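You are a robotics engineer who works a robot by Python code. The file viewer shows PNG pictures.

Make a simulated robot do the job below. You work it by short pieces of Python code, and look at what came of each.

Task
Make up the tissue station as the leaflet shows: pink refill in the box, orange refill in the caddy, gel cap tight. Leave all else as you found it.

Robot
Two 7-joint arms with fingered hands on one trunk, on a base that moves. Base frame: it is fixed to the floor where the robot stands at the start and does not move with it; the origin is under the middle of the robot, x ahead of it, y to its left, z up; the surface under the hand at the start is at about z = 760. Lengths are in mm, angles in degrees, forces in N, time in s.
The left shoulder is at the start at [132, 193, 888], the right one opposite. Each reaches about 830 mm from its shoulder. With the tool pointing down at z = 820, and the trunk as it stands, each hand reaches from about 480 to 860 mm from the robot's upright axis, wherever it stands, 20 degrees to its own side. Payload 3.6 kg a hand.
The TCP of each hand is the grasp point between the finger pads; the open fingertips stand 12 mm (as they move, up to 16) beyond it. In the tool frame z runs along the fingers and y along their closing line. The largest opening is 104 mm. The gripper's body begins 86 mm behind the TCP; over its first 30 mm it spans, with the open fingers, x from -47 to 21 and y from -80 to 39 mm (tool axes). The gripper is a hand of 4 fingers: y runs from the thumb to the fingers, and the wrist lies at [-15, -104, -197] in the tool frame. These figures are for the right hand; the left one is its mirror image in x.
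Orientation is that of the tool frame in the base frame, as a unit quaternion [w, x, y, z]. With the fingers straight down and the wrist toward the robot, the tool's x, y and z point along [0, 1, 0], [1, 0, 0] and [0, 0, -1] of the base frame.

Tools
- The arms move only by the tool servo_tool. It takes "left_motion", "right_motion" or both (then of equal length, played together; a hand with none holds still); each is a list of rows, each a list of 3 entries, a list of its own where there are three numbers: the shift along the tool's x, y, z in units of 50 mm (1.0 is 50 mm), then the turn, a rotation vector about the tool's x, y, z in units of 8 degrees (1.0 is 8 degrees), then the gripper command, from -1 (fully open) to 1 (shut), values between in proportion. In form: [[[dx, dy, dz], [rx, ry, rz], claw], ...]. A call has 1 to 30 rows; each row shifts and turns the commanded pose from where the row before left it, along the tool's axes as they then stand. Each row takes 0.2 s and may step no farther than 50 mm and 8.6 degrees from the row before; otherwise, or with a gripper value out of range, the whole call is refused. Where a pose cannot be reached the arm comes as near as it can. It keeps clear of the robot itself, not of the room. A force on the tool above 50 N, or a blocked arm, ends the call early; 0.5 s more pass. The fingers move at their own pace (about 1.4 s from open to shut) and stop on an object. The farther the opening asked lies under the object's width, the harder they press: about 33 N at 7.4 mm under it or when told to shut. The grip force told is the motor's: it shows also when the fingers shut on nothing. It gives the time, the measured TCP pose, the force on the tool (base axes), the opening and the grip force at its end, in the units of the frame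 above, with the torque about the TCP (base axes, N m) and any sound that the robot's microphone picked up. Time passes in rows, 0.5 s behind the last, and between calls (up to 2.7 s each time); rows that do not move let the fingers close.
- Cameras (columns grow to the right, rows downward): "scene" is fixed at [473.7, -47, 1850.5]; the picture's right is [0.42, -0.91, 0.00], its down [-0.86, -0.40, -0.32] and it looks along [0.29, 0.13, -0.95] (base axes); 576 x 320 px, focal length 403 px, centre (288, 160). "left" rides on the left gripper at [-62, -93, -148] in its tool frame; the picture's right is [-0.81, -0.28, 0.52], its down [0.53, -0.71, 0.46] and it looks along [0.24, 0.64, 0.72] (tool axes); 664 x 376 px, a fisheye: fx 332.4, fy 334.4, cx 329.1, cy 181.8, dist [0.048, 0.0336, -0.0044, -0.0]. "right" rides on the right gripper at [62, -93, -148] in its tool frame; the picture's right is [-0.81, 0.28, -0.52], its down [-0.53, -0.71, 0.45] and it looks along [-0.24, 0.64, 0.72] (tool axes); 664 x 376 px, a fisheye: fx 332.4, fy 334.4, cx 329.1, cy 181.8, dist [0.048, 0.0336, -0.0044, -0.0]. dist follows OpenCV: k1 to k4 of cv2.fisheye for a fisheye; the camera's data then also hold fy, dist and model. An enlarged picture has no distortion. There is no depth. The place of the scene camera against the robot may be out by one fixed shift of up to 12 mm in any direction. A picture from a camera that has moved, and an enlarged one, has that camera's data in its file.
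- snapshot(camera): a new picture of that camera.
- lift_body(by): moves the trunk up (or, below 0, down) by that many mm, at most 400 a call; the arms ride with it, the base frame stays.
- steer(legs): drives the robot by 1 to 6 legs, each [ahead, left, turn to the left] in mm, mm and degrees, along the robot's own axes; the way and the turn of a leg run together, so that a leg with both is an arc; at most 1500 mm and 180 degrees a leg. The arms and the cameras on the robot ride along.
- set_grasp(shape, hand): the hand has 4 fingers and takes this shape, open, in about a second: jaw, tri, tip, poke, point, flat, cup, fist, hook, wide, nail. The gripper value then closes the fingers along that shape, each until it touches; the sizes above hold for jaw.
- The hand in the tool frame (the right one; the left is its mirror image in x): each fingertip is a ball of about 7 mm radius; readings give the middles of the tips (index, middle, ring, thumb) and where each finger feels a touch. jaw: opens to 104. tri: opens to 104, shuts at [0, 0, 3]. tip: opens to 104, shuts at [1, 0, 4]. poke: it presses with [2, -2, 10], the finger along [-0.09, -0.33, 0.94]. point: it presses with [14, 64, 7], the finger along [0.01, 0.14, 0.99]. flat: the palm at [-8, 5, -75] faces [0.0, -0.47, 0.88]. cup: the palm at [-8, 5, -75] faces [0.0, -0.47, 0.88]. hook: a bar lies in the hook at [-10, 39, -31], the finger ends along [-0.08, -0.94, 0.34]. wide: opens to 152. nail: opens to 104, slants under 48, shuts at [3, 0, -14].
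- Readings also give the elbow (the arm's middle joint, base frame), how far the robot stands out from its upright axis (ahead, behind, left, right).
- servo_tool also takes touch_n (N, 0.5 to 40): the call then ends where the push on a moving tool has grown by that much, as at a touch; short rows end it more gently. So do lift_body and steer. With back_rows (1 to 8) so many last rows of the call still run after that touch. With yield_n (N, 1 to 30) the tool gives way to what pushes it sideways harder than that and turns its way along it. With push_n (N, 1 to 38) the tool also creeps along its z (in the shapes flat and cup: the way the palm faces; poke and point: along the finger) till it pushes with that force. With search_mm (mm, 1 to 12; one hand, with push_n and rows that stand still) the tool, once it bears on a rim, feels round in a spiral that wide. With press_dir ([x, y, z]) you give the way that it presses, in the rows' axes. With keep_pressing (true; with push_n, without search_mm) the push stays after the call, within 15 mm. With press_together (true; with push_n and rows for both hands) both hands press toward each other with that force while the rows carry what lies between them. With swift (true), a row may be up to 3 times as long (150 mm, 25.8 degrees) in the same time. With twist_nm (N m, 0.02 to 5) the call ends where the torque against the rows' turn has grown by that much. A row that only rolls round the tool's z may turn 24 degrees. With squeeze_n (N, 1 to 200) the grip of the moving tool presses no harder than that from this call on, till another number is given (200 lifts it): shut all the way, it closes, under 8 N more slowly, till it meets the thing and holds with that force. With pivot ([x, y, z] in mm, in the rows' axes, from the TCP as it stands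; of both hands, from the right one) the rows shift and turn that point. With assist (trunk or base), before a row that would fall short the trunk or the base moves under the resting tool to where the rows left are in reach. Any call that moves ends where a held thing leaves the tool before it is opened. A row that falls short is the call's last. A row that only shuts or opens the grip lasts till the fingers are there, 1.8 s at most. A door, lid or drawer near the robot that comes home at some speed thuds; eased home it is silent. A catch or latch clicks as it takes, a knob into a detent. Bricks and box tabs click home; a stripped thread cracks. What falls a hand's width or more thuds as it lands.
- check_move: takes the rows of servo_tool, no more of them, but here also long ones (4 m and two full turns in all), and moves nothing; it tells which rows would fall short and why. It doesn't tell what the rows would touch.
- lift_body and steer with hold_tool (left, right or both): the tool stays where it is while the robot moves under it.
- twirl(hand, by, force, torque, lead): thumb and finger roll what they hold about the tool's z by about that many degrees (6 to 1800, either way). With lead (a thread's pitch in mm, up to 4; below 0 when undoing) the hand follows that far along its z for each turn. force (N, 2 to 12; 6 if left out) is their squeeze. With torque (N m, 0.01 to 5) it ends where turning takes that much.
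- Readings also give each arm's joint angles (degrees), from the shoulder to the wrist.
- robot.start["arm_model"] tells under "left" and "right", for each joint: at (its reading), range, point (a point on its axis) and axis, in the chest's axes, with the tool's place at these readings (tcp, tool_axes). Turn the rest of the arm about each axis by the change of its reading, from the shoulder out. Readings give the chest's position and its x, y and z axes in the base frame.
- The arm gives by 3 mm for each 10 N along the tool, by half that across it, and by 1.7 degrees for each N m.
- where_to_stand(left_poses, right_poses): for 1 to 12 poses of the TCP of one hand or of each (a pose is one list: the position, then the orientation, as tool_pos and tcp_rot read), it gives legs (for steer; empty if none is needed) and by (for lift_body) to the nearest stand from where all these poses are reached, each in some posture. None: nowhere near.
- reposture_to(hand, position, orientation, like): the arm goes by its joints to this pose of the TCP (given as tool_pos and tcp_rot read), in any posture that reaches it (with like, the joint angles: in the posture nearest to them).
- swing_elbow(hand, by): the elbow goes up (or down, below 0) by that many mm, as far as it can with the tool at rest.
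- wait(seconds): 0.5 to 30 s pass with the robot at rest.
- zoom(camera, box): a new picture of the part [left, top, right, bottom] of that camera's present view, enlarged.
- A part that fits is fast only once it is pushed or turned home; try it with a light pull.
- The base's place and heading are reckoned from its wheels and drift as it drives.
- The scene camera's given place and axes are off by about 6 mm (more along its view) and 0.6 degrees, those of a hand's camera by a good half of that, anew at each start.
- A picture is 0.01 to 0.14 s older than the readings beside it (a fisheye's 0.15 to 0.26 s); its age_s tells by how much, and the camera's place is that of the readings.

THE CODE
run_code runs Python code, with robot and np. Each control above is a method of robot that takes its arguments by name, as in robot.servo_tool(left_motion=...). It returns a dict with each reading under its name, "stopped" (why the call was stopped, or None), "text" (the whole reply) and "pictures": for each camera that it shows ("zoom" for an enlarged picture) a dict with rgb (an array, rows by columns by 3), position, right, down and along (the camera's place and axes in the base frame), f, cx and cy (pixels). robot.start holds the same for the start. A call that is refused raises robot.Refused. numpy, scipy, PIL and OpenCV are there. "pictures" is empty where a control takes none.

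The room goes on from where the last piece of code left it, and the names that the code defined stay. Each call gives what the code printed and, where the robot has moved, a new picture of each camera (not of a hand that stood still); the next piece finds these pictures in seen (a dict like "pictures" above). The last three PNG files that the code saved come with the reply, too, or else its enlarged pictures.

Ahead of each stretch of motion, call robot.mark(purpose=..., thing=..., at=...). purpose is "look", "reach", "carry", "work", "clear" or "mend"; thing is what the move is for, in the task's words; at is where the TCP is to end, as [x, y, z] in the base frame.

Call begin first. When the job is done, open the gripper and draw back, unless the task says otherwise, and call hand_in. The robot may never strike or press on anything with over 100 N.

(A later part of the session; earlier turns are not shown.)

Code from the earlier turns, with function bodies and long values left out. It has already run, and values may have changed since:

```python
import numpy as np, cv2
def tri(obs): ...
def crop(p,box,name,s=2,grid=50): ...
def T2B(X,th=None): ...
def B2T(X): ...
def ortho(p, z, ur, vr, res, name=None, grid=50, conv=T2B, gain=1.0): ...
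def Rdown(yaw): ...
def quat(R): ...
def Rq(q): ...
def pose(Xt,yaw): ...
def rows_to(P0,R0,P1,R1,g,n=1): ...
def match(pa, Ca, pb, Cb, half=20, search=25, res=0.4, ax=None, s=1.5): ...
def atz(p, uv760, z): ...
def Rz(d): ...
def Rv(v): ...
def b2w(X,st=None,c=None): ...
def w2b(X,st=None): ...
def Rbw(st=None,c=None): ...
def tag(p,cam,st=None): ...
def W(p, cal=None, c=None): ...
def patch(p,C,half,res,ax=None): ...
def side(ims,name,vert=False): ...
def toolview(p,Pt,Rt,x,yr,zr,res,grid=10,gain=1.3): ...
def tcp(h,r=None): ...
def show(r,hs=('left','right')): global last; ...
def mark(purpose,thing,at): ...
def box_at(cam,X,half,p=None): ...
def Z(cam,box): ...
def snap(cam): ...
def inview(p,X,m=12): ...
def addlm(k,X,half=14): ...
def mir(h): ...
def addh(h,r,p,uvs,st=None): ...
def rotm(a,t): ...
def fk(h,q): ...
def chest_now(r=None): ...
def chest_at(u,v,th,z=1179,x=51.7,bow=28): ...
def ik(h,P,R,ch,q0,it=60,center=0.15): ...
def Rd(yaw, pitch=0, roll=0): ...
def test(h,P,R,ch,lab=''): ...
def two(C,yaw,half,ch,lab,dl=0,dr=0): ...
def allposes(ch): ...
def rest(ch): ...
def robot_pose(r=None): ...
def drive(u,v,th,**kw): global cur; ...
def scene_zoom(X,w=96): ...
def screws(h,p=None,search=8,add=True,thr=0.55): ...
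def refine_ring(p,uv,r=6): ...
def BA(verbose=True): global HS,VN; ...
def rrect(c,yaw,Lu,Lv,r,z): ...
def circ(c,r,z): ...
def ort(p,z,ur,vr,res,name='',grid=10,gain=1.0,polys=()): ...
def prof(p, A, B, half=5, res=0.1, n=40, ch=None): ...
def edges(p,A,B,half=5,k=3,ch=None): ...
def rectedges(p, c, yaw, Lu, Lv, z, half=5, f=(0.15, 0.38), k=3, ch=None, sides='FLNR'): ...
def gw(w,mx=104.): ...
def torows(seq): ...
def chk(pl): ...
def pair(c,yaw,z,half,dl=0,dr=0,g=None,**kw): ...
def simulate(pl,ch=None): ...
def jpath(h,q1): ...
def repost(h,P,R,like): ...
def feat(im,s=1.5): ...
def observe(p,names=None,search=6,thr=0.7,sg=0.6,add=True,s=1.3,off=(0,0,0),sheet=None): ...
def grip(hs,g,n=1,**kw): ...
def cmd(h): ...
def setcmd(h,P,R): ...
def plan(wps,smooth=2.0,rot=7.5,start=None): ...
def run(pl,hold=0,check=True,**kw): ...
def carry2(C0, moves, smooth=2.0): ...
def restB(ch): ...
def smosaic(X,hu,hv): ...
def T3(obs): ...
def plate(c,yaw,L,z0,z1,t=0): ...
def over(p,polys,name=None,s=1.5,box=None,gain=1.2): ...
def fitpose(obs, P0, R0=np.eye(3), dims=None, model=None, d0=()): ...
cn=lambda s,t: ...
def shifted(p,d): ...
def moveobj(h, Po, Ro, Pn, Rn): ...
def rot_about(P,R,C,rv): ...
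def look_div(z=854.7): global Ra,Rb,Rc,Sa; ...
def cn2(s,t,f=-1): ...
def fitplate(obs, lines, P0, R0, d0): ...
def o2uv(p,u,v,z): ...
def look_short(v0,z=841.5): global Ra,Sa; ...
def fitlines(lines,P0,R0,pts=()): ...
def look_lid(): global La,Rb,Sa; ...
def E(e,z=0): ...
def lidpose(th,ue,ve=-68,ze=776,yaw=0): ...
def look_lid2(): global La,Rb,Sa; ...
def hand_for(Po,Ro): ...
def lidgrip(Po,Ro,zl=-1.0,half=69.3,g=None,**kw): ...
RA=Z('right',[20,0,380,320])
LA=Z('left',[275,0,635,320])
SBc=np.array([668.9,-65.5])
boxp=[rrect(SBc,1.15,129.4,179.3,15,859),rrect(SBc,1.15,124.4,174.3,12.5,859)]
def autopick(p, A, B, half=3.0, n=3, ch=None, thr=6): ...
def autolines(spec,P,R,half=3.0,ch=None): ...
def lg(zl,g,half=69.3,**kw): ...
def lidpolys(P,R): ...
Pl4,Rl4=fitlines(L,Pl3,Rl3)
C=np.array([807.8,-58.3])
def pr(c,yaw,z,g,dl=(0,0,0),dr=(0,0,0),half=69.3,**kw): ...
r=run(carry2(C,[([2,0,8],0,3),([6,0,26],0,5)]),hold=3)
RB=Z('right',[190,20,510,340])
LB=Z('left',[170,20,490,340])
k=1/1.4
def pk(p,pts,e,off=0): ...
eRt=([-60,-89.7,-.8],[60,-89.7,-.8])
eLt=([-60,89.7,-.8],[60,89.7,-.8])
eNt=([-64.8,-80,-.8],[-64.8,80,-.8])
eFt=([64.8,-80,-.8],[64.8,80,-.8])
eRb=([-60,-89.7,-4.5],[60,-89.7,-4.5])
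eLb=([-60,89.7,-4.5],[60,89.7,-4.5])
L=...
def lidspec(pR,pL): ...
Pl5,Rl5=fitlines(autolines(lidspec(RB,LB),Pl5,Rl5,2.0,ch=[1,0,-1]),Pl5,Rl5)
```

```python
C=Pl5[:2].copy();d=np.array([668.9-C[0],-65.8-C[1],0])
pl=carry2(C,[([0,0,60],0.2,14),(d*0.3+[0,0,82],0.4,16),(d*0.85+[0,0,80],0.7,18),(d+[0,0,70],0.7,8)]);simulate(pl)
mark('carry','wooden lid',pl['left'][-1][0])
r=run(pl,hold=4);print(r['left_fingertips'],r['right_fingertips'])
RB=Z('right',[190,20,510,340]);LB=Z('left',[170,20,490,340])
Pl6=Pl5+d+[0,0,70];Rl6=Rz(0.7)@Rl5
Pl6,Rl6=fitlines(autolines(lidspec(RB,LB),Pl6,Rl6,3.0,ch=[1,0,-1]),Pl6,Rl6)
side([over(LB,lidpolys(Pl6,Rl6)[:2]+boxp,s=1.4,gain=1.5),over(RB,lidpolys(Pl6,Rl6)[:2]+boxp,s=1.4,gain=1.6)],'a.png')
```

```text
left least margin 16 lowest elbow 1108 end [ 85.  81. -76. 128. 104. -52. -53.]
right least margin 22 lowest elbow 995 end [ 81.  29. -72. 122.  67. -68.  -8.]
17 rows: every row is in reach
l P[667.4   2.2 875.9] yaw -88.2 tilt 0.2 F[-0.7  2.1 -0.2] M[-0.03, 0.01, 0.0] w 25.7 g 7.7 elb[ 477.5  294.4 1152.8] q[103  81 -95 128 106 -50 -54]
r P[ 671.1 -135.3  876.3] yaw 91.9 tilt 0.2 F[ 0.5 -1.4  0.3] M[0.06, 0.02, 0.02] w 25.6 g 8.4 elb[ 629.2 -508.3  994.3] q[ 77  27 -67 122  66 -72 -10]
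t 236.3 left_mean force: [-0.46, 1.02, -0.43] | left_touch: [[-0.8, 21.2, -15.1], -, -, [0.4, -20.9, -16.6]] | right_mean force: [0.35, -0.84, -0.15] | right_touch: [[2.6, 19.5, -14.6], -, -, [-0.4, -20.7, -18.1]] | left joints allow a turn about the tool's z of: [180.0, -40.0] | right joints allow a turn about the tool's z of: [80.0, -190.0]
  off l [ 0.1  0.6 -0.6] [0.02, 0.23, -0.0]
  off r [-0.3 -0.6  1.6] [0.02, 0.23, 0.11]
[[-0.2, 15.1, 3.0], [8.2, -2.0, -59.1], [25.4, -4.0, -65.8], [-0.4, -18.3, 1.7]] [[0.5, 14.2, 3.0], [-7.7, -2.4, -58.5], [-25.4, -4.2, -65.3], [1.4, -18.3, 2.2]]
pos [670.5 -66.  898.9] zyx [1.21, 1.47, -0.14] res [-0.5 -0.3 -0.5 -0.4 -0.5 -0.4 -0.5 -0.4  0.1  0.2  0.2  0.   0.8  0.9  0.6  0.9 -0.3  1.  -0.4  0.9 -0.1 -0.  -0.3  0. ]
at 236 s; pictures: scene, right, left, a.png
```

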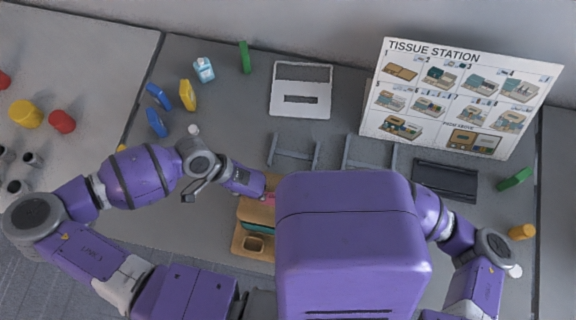

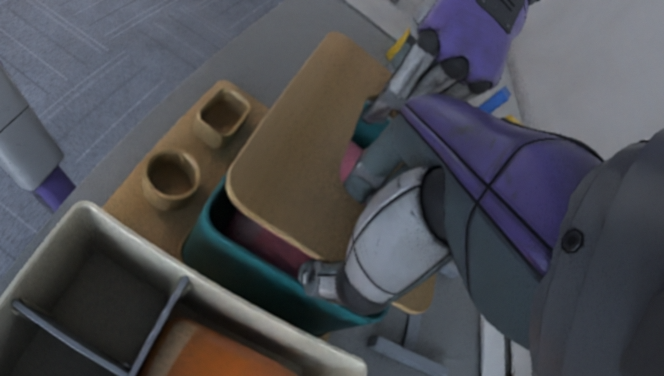

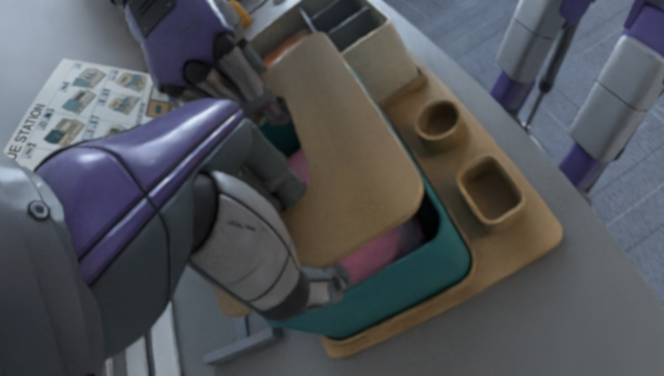

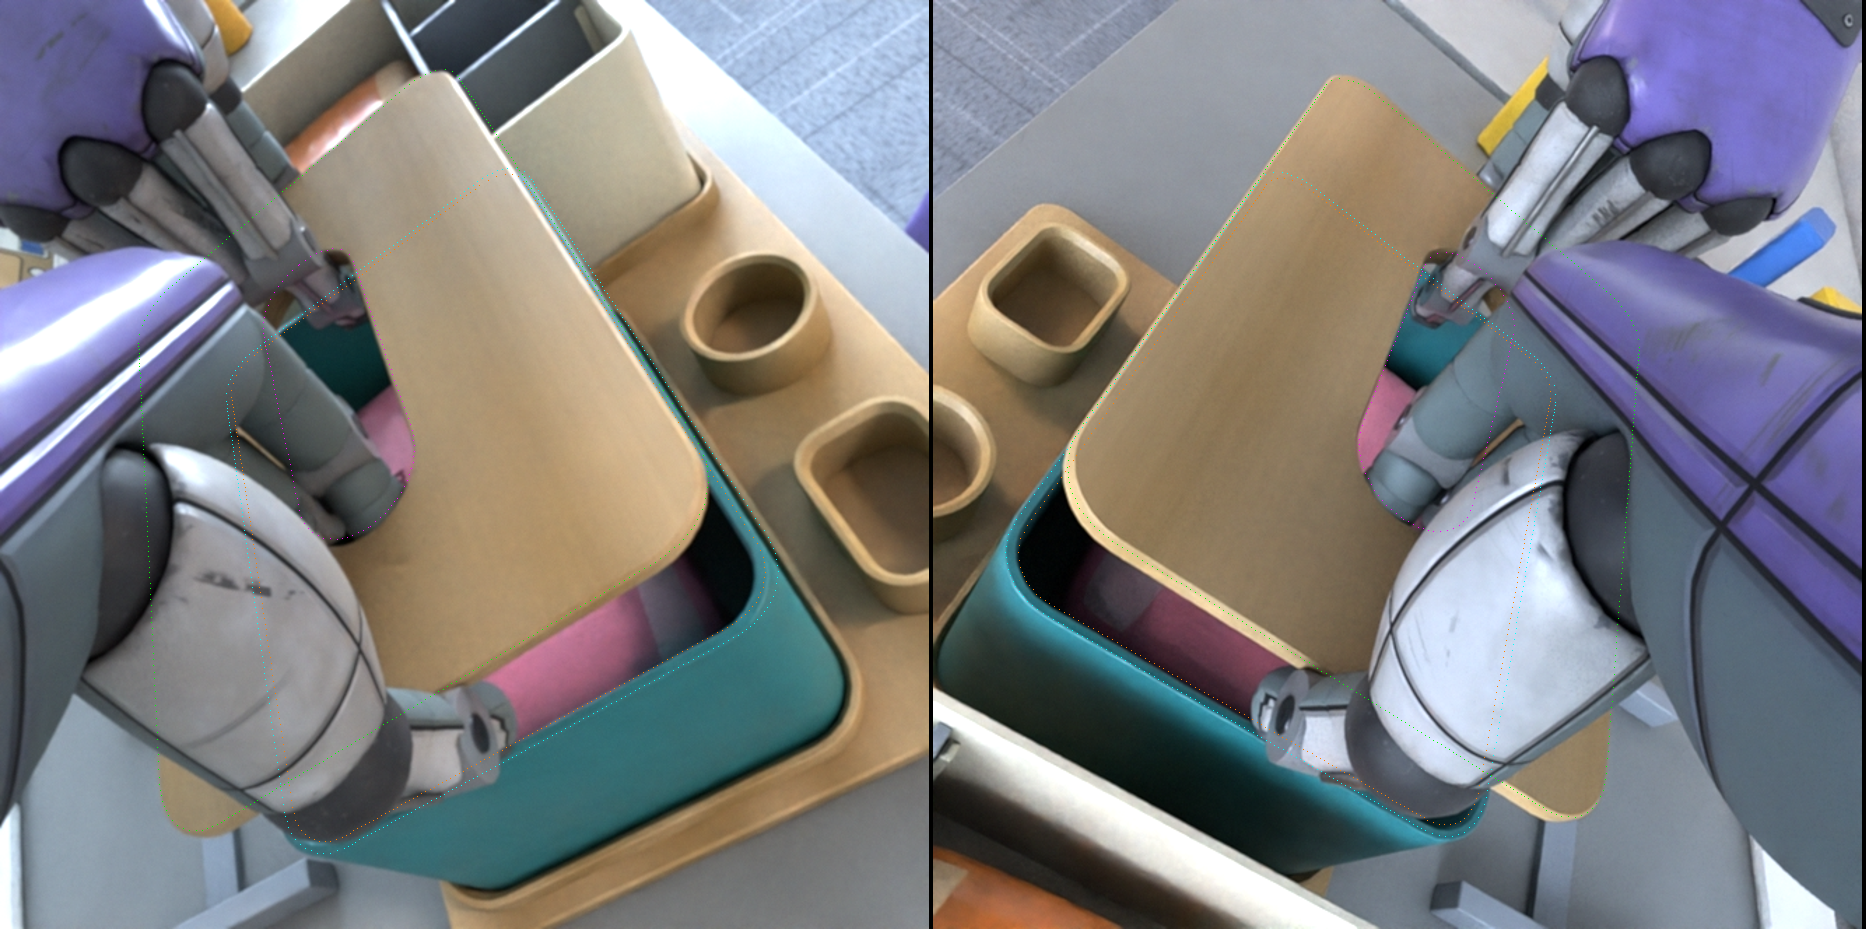

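```python
k=1/1.7
print('dash left end',T3([(RA,(742*k,277*k)),(LA,(546*k,395*k))]),'dash right end',T3([(RA,(562*k,420*k)),(LA,(369*k,259*k))]))
for p in (RB,LB): print(p['cam']);rectedges(p,SBc,1.15,129.4,179.3,859,sides='R' if p is RB else 'L',f=(0.12,0.36))
for p,a,b in ((RB,[604.2,-140,859],[604.2,-110,859]),(LB,[603,-20,859],[603,10,859]),(LB,[604.2,-140,859],[604.2,-100,859])): print(p['cam'],edges(p,np.array(a,float),np.array(b,float),5,3))
side([over(LB,boxp,s=3,gain=1.6,box=(340,280,620,560)),over(RB,boxp,s=3,gain=2,box=(20,280,300,560))],'a.png')
```

```text
dash left end (array([670.8, -18.1, 832.2]), array([0.4, 0.4])) dash right end (array([ 672.8, -110.3,  832.6]), array([0.7, 0.7]))
right
  R ccw end [(-0.1, -11), (0.8, 27), (4.5, -9)] cw end [(-1.9, 51), (0.2, 75), (0.9, -33)]
left
  L ccw end [(-2.3, 35), (-1.5, -7), (0.6, -7)] cw end [(-3.7, -4), (-1.1, -5), (-0.2, 4)]
right [(-3.0, 20), (-1.3, 14), (-0.5, -42)]
left [(-1.3, -74), (-0.1, 66), (1.4, -25)]
left [(-4.0, -54), (-2.8, 20), (-1.8, -31)]
at 236 s; pictures: a.png
```

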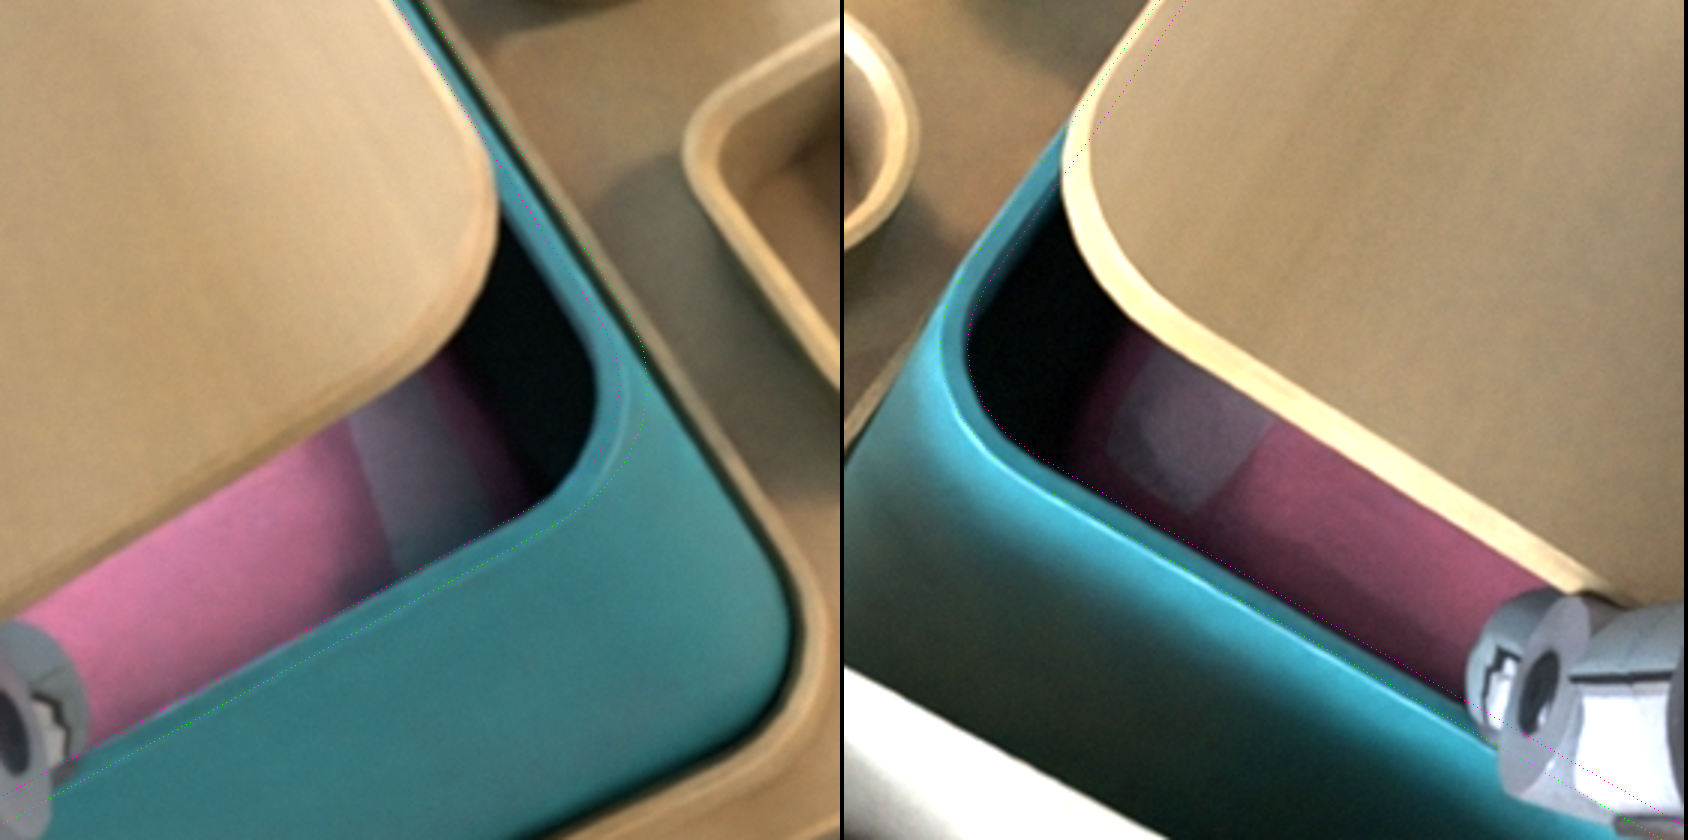

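```python
st={h:cmd(h) for h in ('left','right')};e=Rz(1.15)@[0,1,0]
def spread(s,dz,g,du=0,**kw): return dict(left=(st['left'][0]+s*e+[du,0,dz],st['left'][1],g),right=(st['right'][0]-s*e+[du,0,dz],st['right'][1],g),**kw)
mark('carry','wooden lid',st['left'][0]+[0,5,-4])
pl=plan([spread(2.0,-2,1,n=1),spread(3.5,-3,gw(31),n=1),spread(5,-4,gw(38),n=2)],smooth=0)
print([round(x[2],2) for x in pl['left']])
for h in pl: pl[h]=[(P,R,g) for (P,R,_),g in zip(pl[h],[1,1,gw(30),gw(34),gw(38)]+[gw(38)]*10)]
print(len(pl['left']))
r=run(pl,hold=4);print(r['left_fingertips'],r['right_fingertips'])
RB=Z('right',[190,20,510,340]);LB=Z('left',[170,20,490,340])
side([over(LB,lidpolys(Pl6+[0,0,-6],Rl6)[:2]+boxp,s=1.4,gain=1.5),over(RB,lidpolys(Pl6+[0,0,-6],Rl6)[:2]+boxp,s=1.4,gain=1.6)],'a.png')
```

```text
[1, 1.0, 0.4, 0.34, 0.27]
5
4 rows: every row is in reach
l P[666.5   6.9 873.5] yaw -88.2 tilt 0.3 F[-0.4 -2.2 -0.2] M[0.04, -0.03, 0.01] w 40.5 g 0.1 elb[ 472.   297.6 1152.1] q[102  82 -95 127 106 -50 -55]
r P[ 672.5 -140.2  870.9] yaw 91.9 tilt 0.2 F[ 0.2  2.1 -1.2] M[0.0, 0.0, -0.02] w 38.3 g 0.0 elb[ 623.9 -513.7  994.9] q[ 76  28 -67 122  66 -72 -10]
t 239.0 left_mean force: [0.11, -0.53, -0.31] | left_touch: [[1.7, 23.5, -1.7], -, -, -] | right_mean force: [-0.4, 0.7, -0.26] | right_touch: [[0.3, 23.7, -0.7], -, -, -] | left joints allow a turn about the tool's z of: [180.0, -40.0] | right joints allow a turn about the tool's z of: [80.0, -190.0]
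  off l [-0.7  0.3  1. ] [0.13, 0.22, -0.0]
  off r [ 1.  -0.5  0.2] [0.02, 0.23, 0.11]
[[-0.1, 27.7, 3.6], [7.3, -3.6, -46.6], [25.8, -6.6, -56.3], [1.6, -26.3, 2.5]] [[-1.0, 27.3, 3.8], [-8.5, -3.9, -47.2], [-25.4, -7.7, -55.8], [-0.1, -27.3, 3.3]]
at 239 s; pictures: scene, right, left, a.png
```

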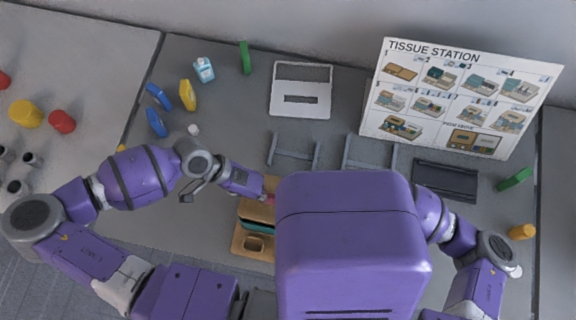

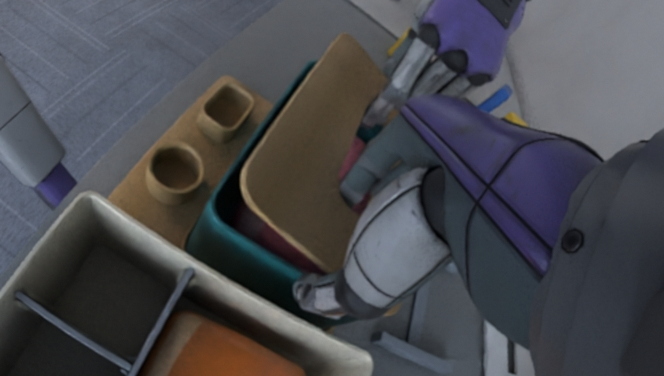

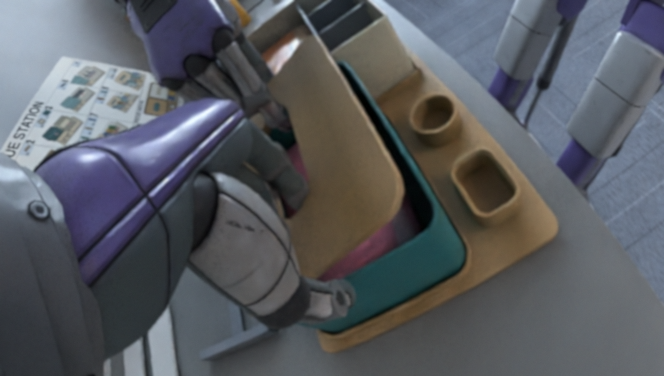

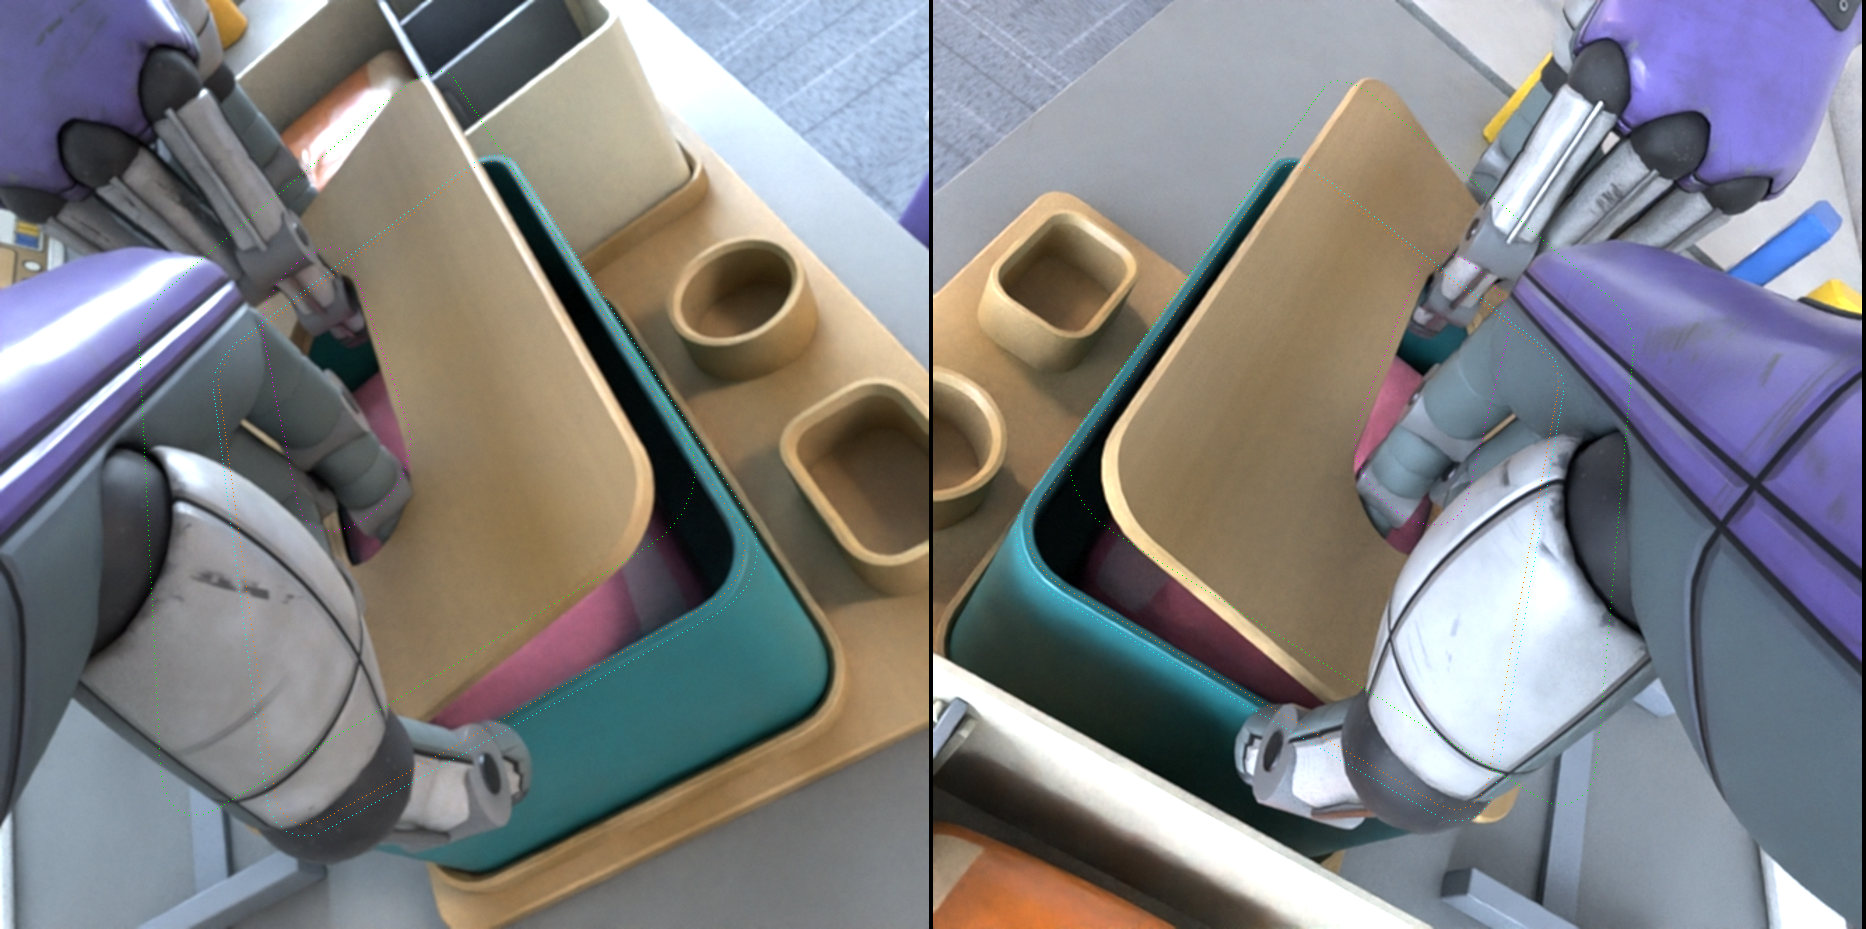

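```python
k=1/1.4
eNb=([-64.8,-80,-4.2],[-64.8,80,-4.2])
L=pk(LB,[(330,174),(380,113)],eRt)+pk(LB,[(480,170),(560,305),(630,428)],eNb)+pk(LB,[(480,693),(580,610)],eLb)
L+=pk(RB,[(1420,122),(1460,175)],eLt,933)+pk(RB,[(1320,128),(1220,270),(1130,398)],eNb,933)+pk(RB,[(1170,574),(1280,664)],eRb,933)+pk(RB,[(1518,795)],eFt,933)
Pl7,Rl7=fitlines(L,Pl6+[0,0,-18],Rv([0,14,0])@Rl6)
sp=[s for s in lidspec(RB,LB) if s[1][0]<60]
Pl7,Rl7=fitlines(autolines(sp,Pl7,Rl7,2.0,ch=[1,0,-1])+L[-1:],Pl7,Rl7)
print(np.array([[x,y,z] for x,z in((64.8,-5),(61.5,-8),(-61.5,-8)) for y in(-75,75)])@Rl7.T+Pl7)
RC=Z('right',[330,270,430,370]);LC2=Z('left',[200,270,300,370])
side([over(LC2,lidpolys(Pl7,Rl7)+boxp,s=1.2,gain=1.5),over(RC,lidpolys(Pl7,Rl7)+boxp,s=1.2,gain=1.6)],'b.png')
side([over(LB,lidpolys(Pl7,Rl7)[:3]+boxp,s=1.4,gain=1.5),over(RB,lidpolys(Pl7,Rl7)[:3]+boxp,s=1.4,gain=1.6)],'a.png')
```

```text
pos [675.3 -63.9 883.3] zyx [0.59, 15.13, 0.86] res [ 0.8 -0.2  1.2  0.4  0.3 -1.  -0.2 -0.1 -0.4 -0.9 -0.5 -0.3  0.6  0.4  0. ]
pos [674.3 -64.8 883.7] zyx [0.82, 14.59, 1.08] res [-0.1  0.1  0.2 -0.   0.1  0.1 -0.  -0.  -0.  -0.2 -0.   0.1 -0.1  0.  -0.2 -0.  -0.  -0.  -0.1 -0.   0.1  0.1  0. ]
[[ 736.5 -138.8  861.2]
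 [ 735.    11.1  863.9]
 [ 732.5 -138.8  859.1]
 [ 731.1   11.1  861.8]
 [ 613.5 -140.5  890.1]
 [ 612.1    9.4  892.8]]
at 239 s; pictures: b.png, a.png
```

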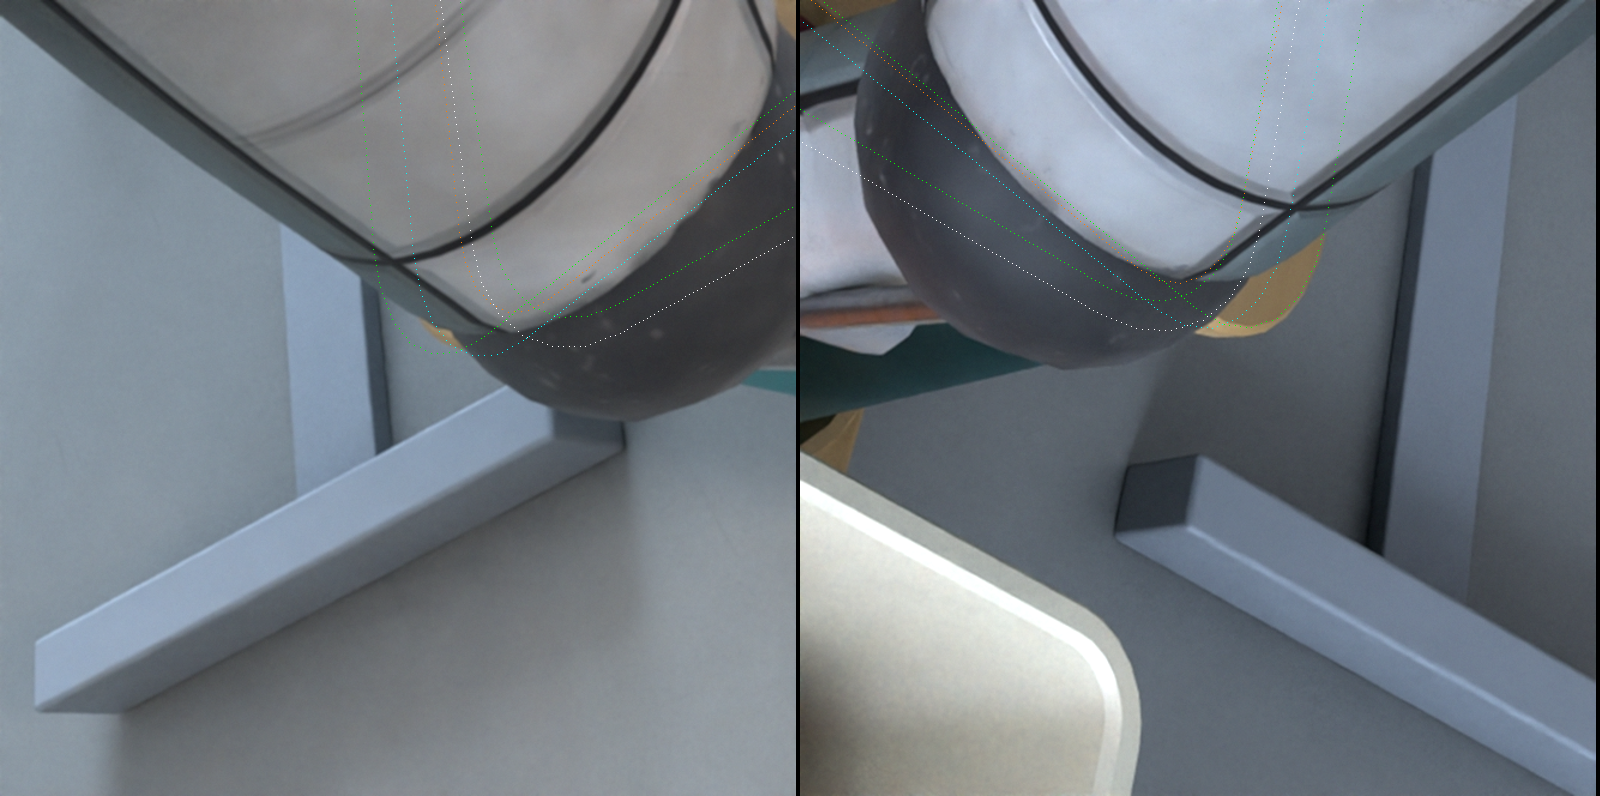

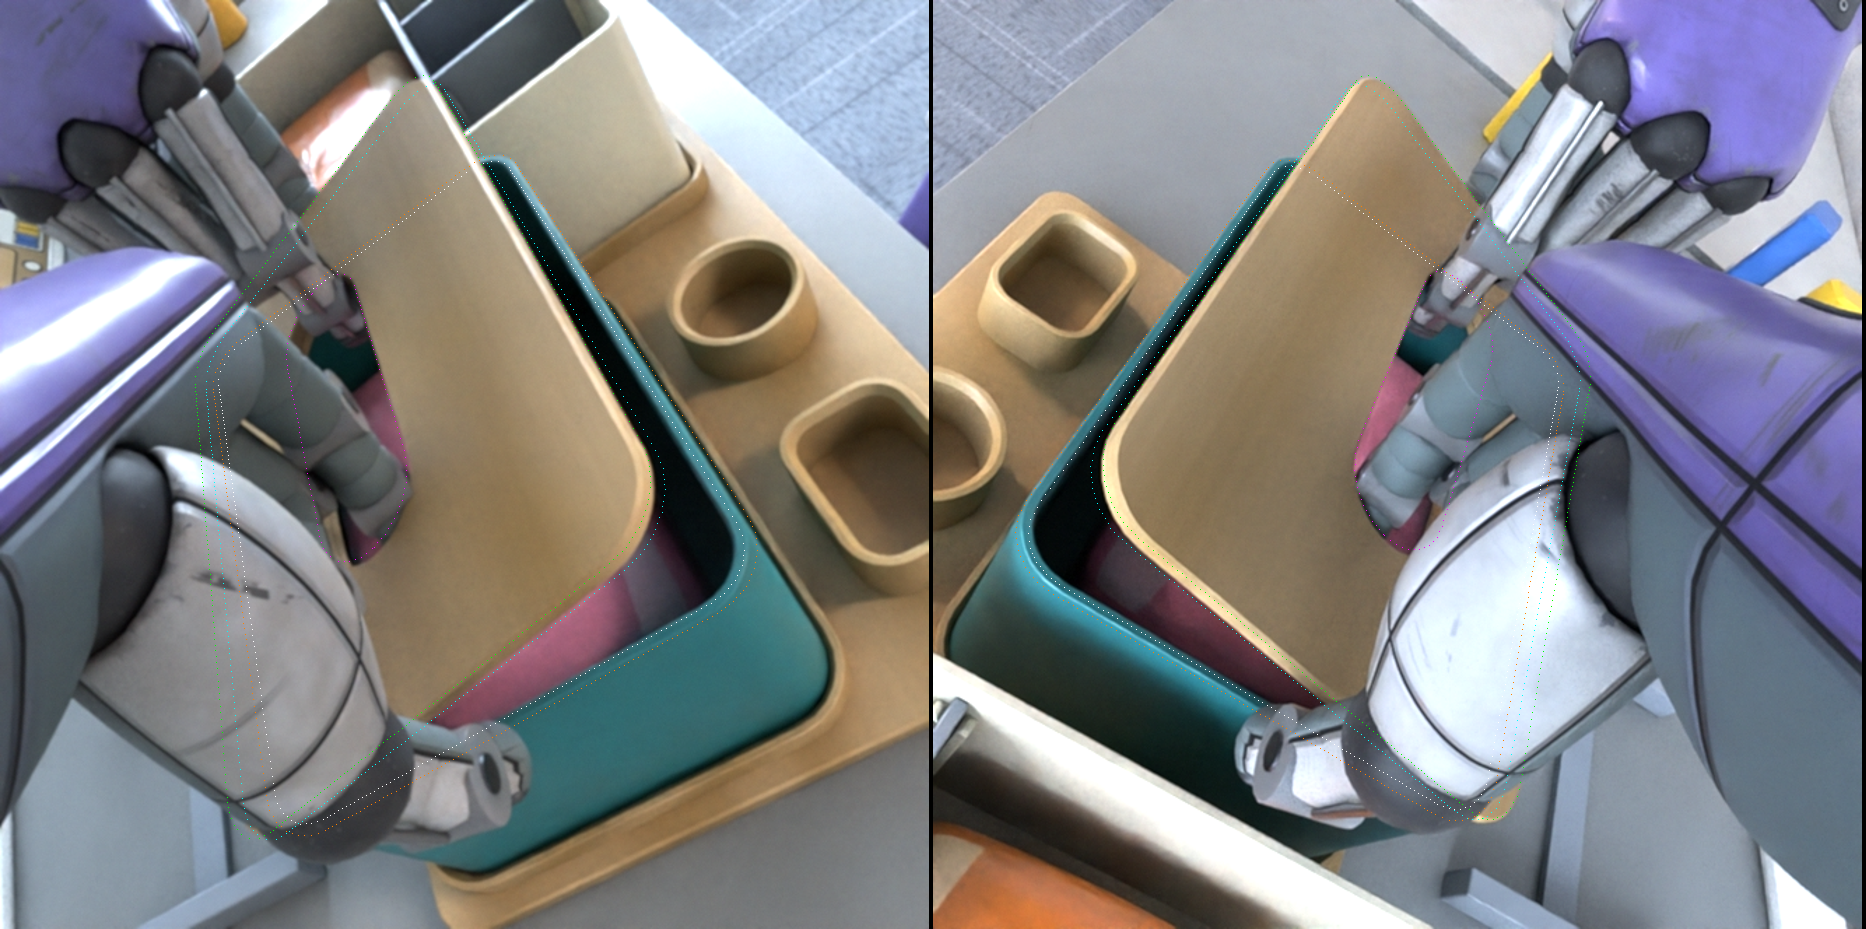

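```python
st={h:cmd(h) for h in ('left','right')}
def mv(dl,dr,g=None,**kw): return dict(left=(st['left'][0]+dl,st['left'][1],g),right=(st['right'][0]+dr,st['right'][1],g),**kw)
mark('carry','wooden lid',st['left'][0]+[-2,0,-20])
pl=plan([mv([-2,0.5,-6],[-3,-0.5,-4],v=2.5),mv([-1,0.5,-14],[-2.5,-0.5,-12],v=3),mv([0,0,-21],[-2,1,-18.5],v=2.5)],smooth=1)
r=run(pl,hold=4,touch_n=4);print(r['left_fingertips'],r['right_fingertips'])
RB=Z('right',[190,20,510,340]);LB=Z('left',[170,20,490,340])
Pl8,Rl8=np.array([669.5,-66,864.]),Rz(1.15)
Pl8,Rl8=fitlines(autolines(lidspec(RB,LB),Pl8,Rl8,3.0,ch=[1,0,-1]),Pl8,Rl8)
side([over(LB,[],s=1.4,gain=1.5),over(RB,[],s=1.4,gain=1.6)],'a.png')
```

```text
10 rows: every row is in reach
l P[666.4   7.4 851.1] yaw -88.2 tilt 0.3 F[ 0.7 -1.6 -1. ] M[0.02, -0.01, -0.01] w 38.9 g 0.0 elb[ 477.1  297.5 1144. ] q[ 99  81 -97 126 105 -47 -57]
r P[ 669.5 -138.6  853.1] yaw 91.9 tilt 0.3 F[-0.1  1.5 -0.4] M[-0.05, 0.01, 0.01] w 38.9 g 0.1 elb[ 615.6 -515.3  982.8] q[ 74  28 -69 121  64 -70 -12]
t 242.1 left_mean force: [0.19, -2.72, -0.47] | left_touch: [[-0.2, 24.6, -5.8], -, -, -] | right_mean force: [-0.44, 2.32, -0.27] | right_touch: [[-0.1, 23.0, -3.3], -, -, -] | left joints allow a turn about the tool's z of: [180.0, -50.0] | right joints allow a turn about the tool's z of: [80.0, -190.0]
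  off l [-0.8  0.8 -0.4] [0.13, 0.22, -0.0]
  off r [-0.1  0.   0.9] [-0.09, 0.24, 0.11]
[[-0.3, 24.9, 3.7], [7.3, -3.6, -46.6], [25.8, -6.6, -56.3], [0.9, -26.2, 2.6]] [[-0.2, 25.0, 3.6], [-8.5, -3.9, -47.2], [-25.4, -7.7, -55.8], [-0.1, -27.3, 3.3]]
pos [669.7 -66.4 866.7] zyx [0.56, 2.02, -0.98] res [-0.5 -0.3 -0.2 -0.  -0.  -0.1 -0.1 -0.1 -0.1  0.1  0.1  0.   0.2  0.6  0.5 -1.4  0.3  0.4  0.   0.   0.1]
at 242 s; pictures: scene, right, left, a.png
```

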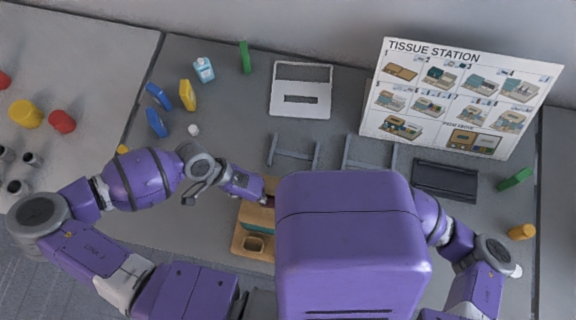

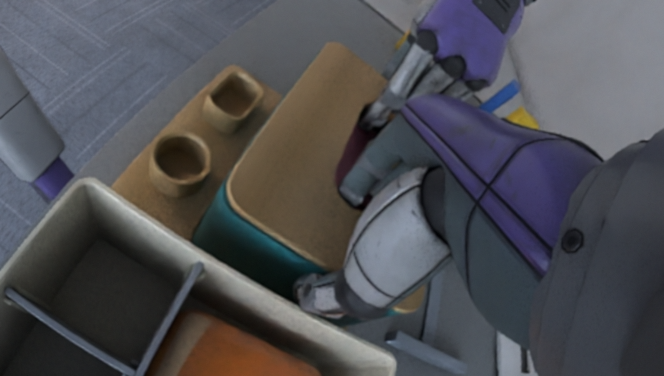

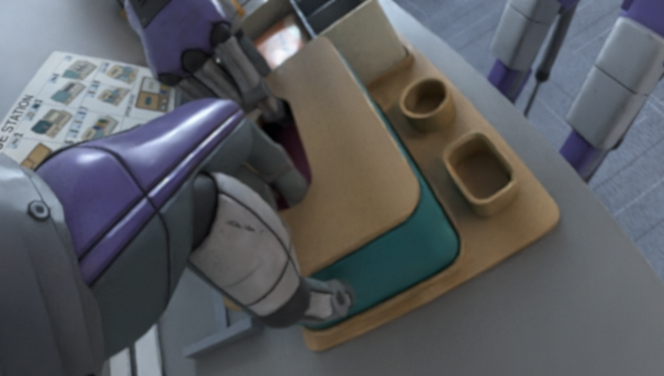

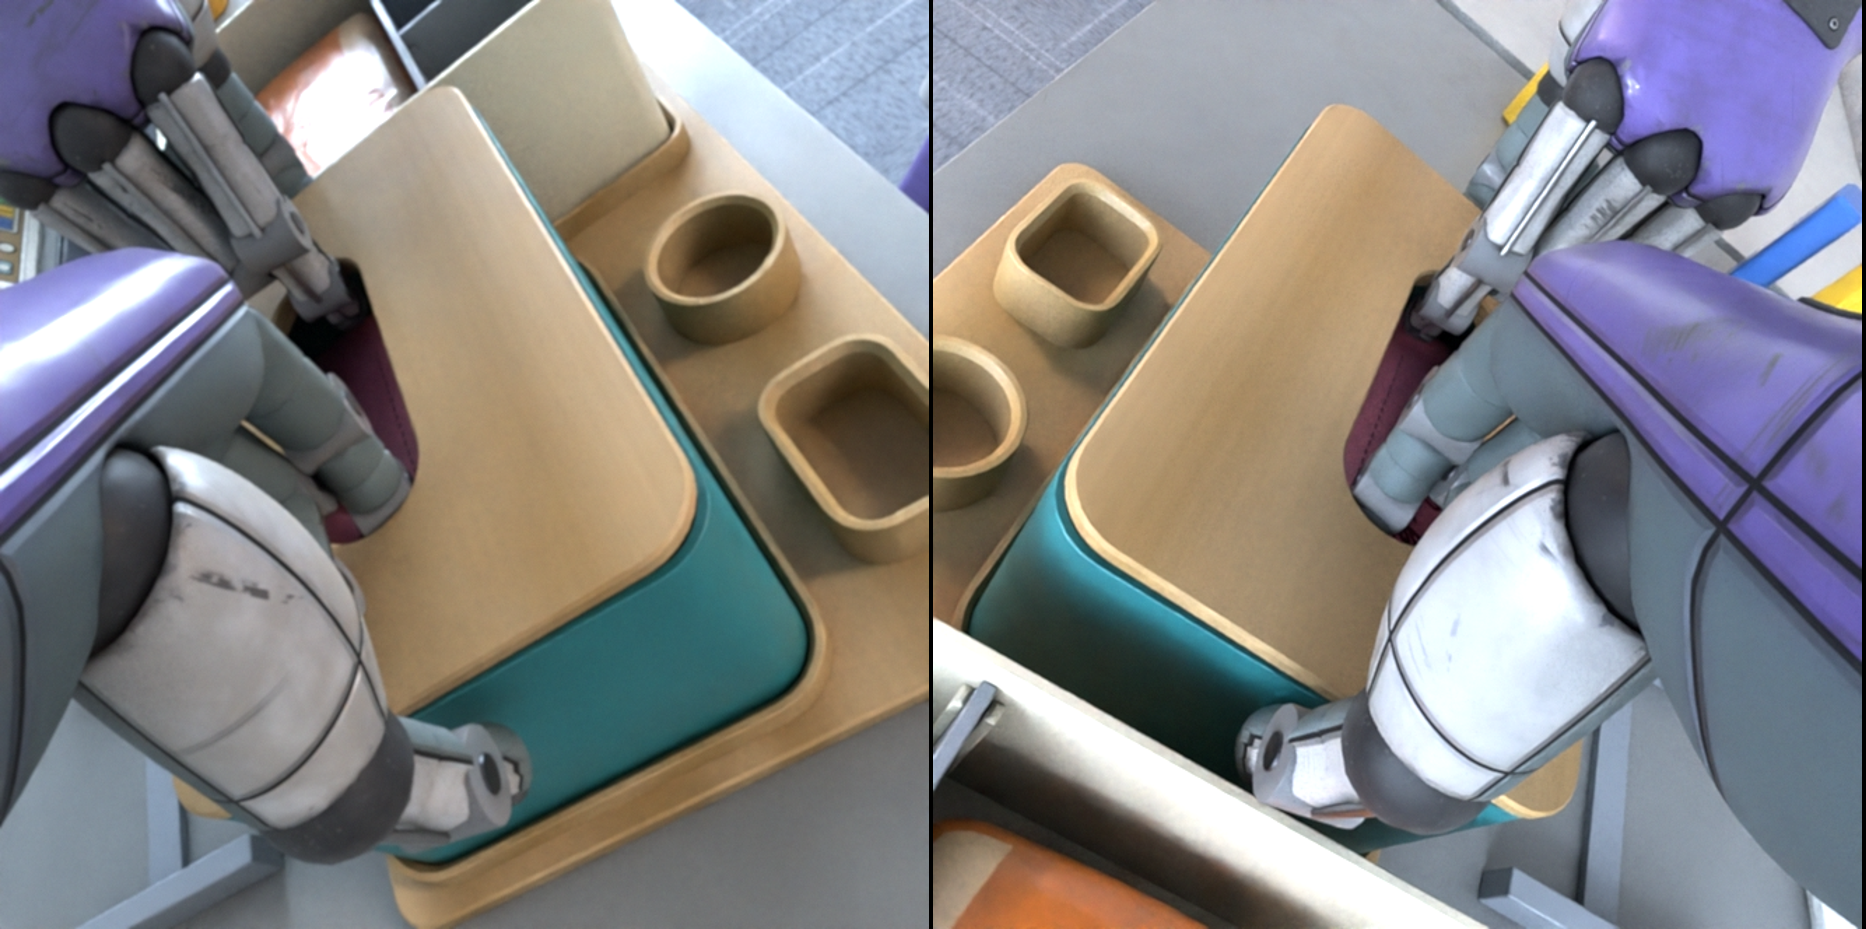

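```python
st={h:cmd(h) for h in ('left','right')}
mark('carry','wooden lid',st['left'][0]+[0,-4,-2])
pl=plan([mv([0,-1,-2],[0.5,1,-3],n=2),mv([0.5,-5,-2],[0.5,4,-2],gw(49),n=2)],smooth=0)
r=run(pl,hold=4);print(r['left_fingertips'],r['right_fingertips'])
RB=Z('right',[190,20,510,340]);LB=Z('left',[170,20,490,340])
Pl8,Rl8=np.array([669.5,-66,864.]),Rz(1.15)
Pl8,Rl8=fitlines(autolines(lidspec(RB,LB),Pl8,Rl8,2.5,ch=[1,0,-1]),Pl8,Rl8)
side([over(LB,[],s=1.4,gain=1.5),over(RB,[],s=1.4,gain=1.6)],'a.png')
```

```text
4 rows: every row is in reach
l P[666.9   1.5 847.5] yaw -88.2 tilt 0.3 F[-0.7  0.   0.1] M[-0.02, -0.03, -0.03] w 47.7 g 0.2 elb[ 480.9  294.1 1146.4] q[ 99  80 -97 126 104 -46 -56]
r P[ 668.6 -134.6  850.4] yaw 91.9 tilt 0.2 F[ 0.5 -0.6  0.9] M[-0.02, 0.02, 0.04] w 47.6 g 0.1 elb[ 618.5 -512.4  982.7] q[ 74  27 -69 120  63 -70 -12]
t 243.8 left_mean force: [-0.08, -0.18, -0.02] | right_mean force: [0.1, 0.4, 0.16] | left joints allow a turn about the tool's z of: [200.0, -50.0] | right joints allow a turn about the tool's z of: [110.0, -190.0]
  off l [-0.8 -0.1 -2. ] [0.13, 0.22, -0.0]
  off r [-1.5  0.1  0.2] [0.02, 0.23, 0.11]
[[0.0, 30.5, 3.7], [7.3, -3.6, -46.6], [25.8, -6.6, -56.3], [0.6, -31.8, 2.9]] [[0.4, 31.5, 3.7], [-8.5, -3.9, -47.2], [-25.4, -7.7, -55.8], [-0.2, -31.5, 2.2]]
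pos [670.4 -66.5 865.4] zyx [0.61, 1.0, -0.09] res [-0.1 -0.2 -1.2 -1.  -0.8 -0.2 -0.2 -0.1 -0.   0.1  0.1  0.  -0.   0.1  0.2  0.1  0.   0.1  0.7  0.6  0.6  0.6 -0.1 -0.   0.2]
at 244 s; pictures: scene, right, left, a.png
```

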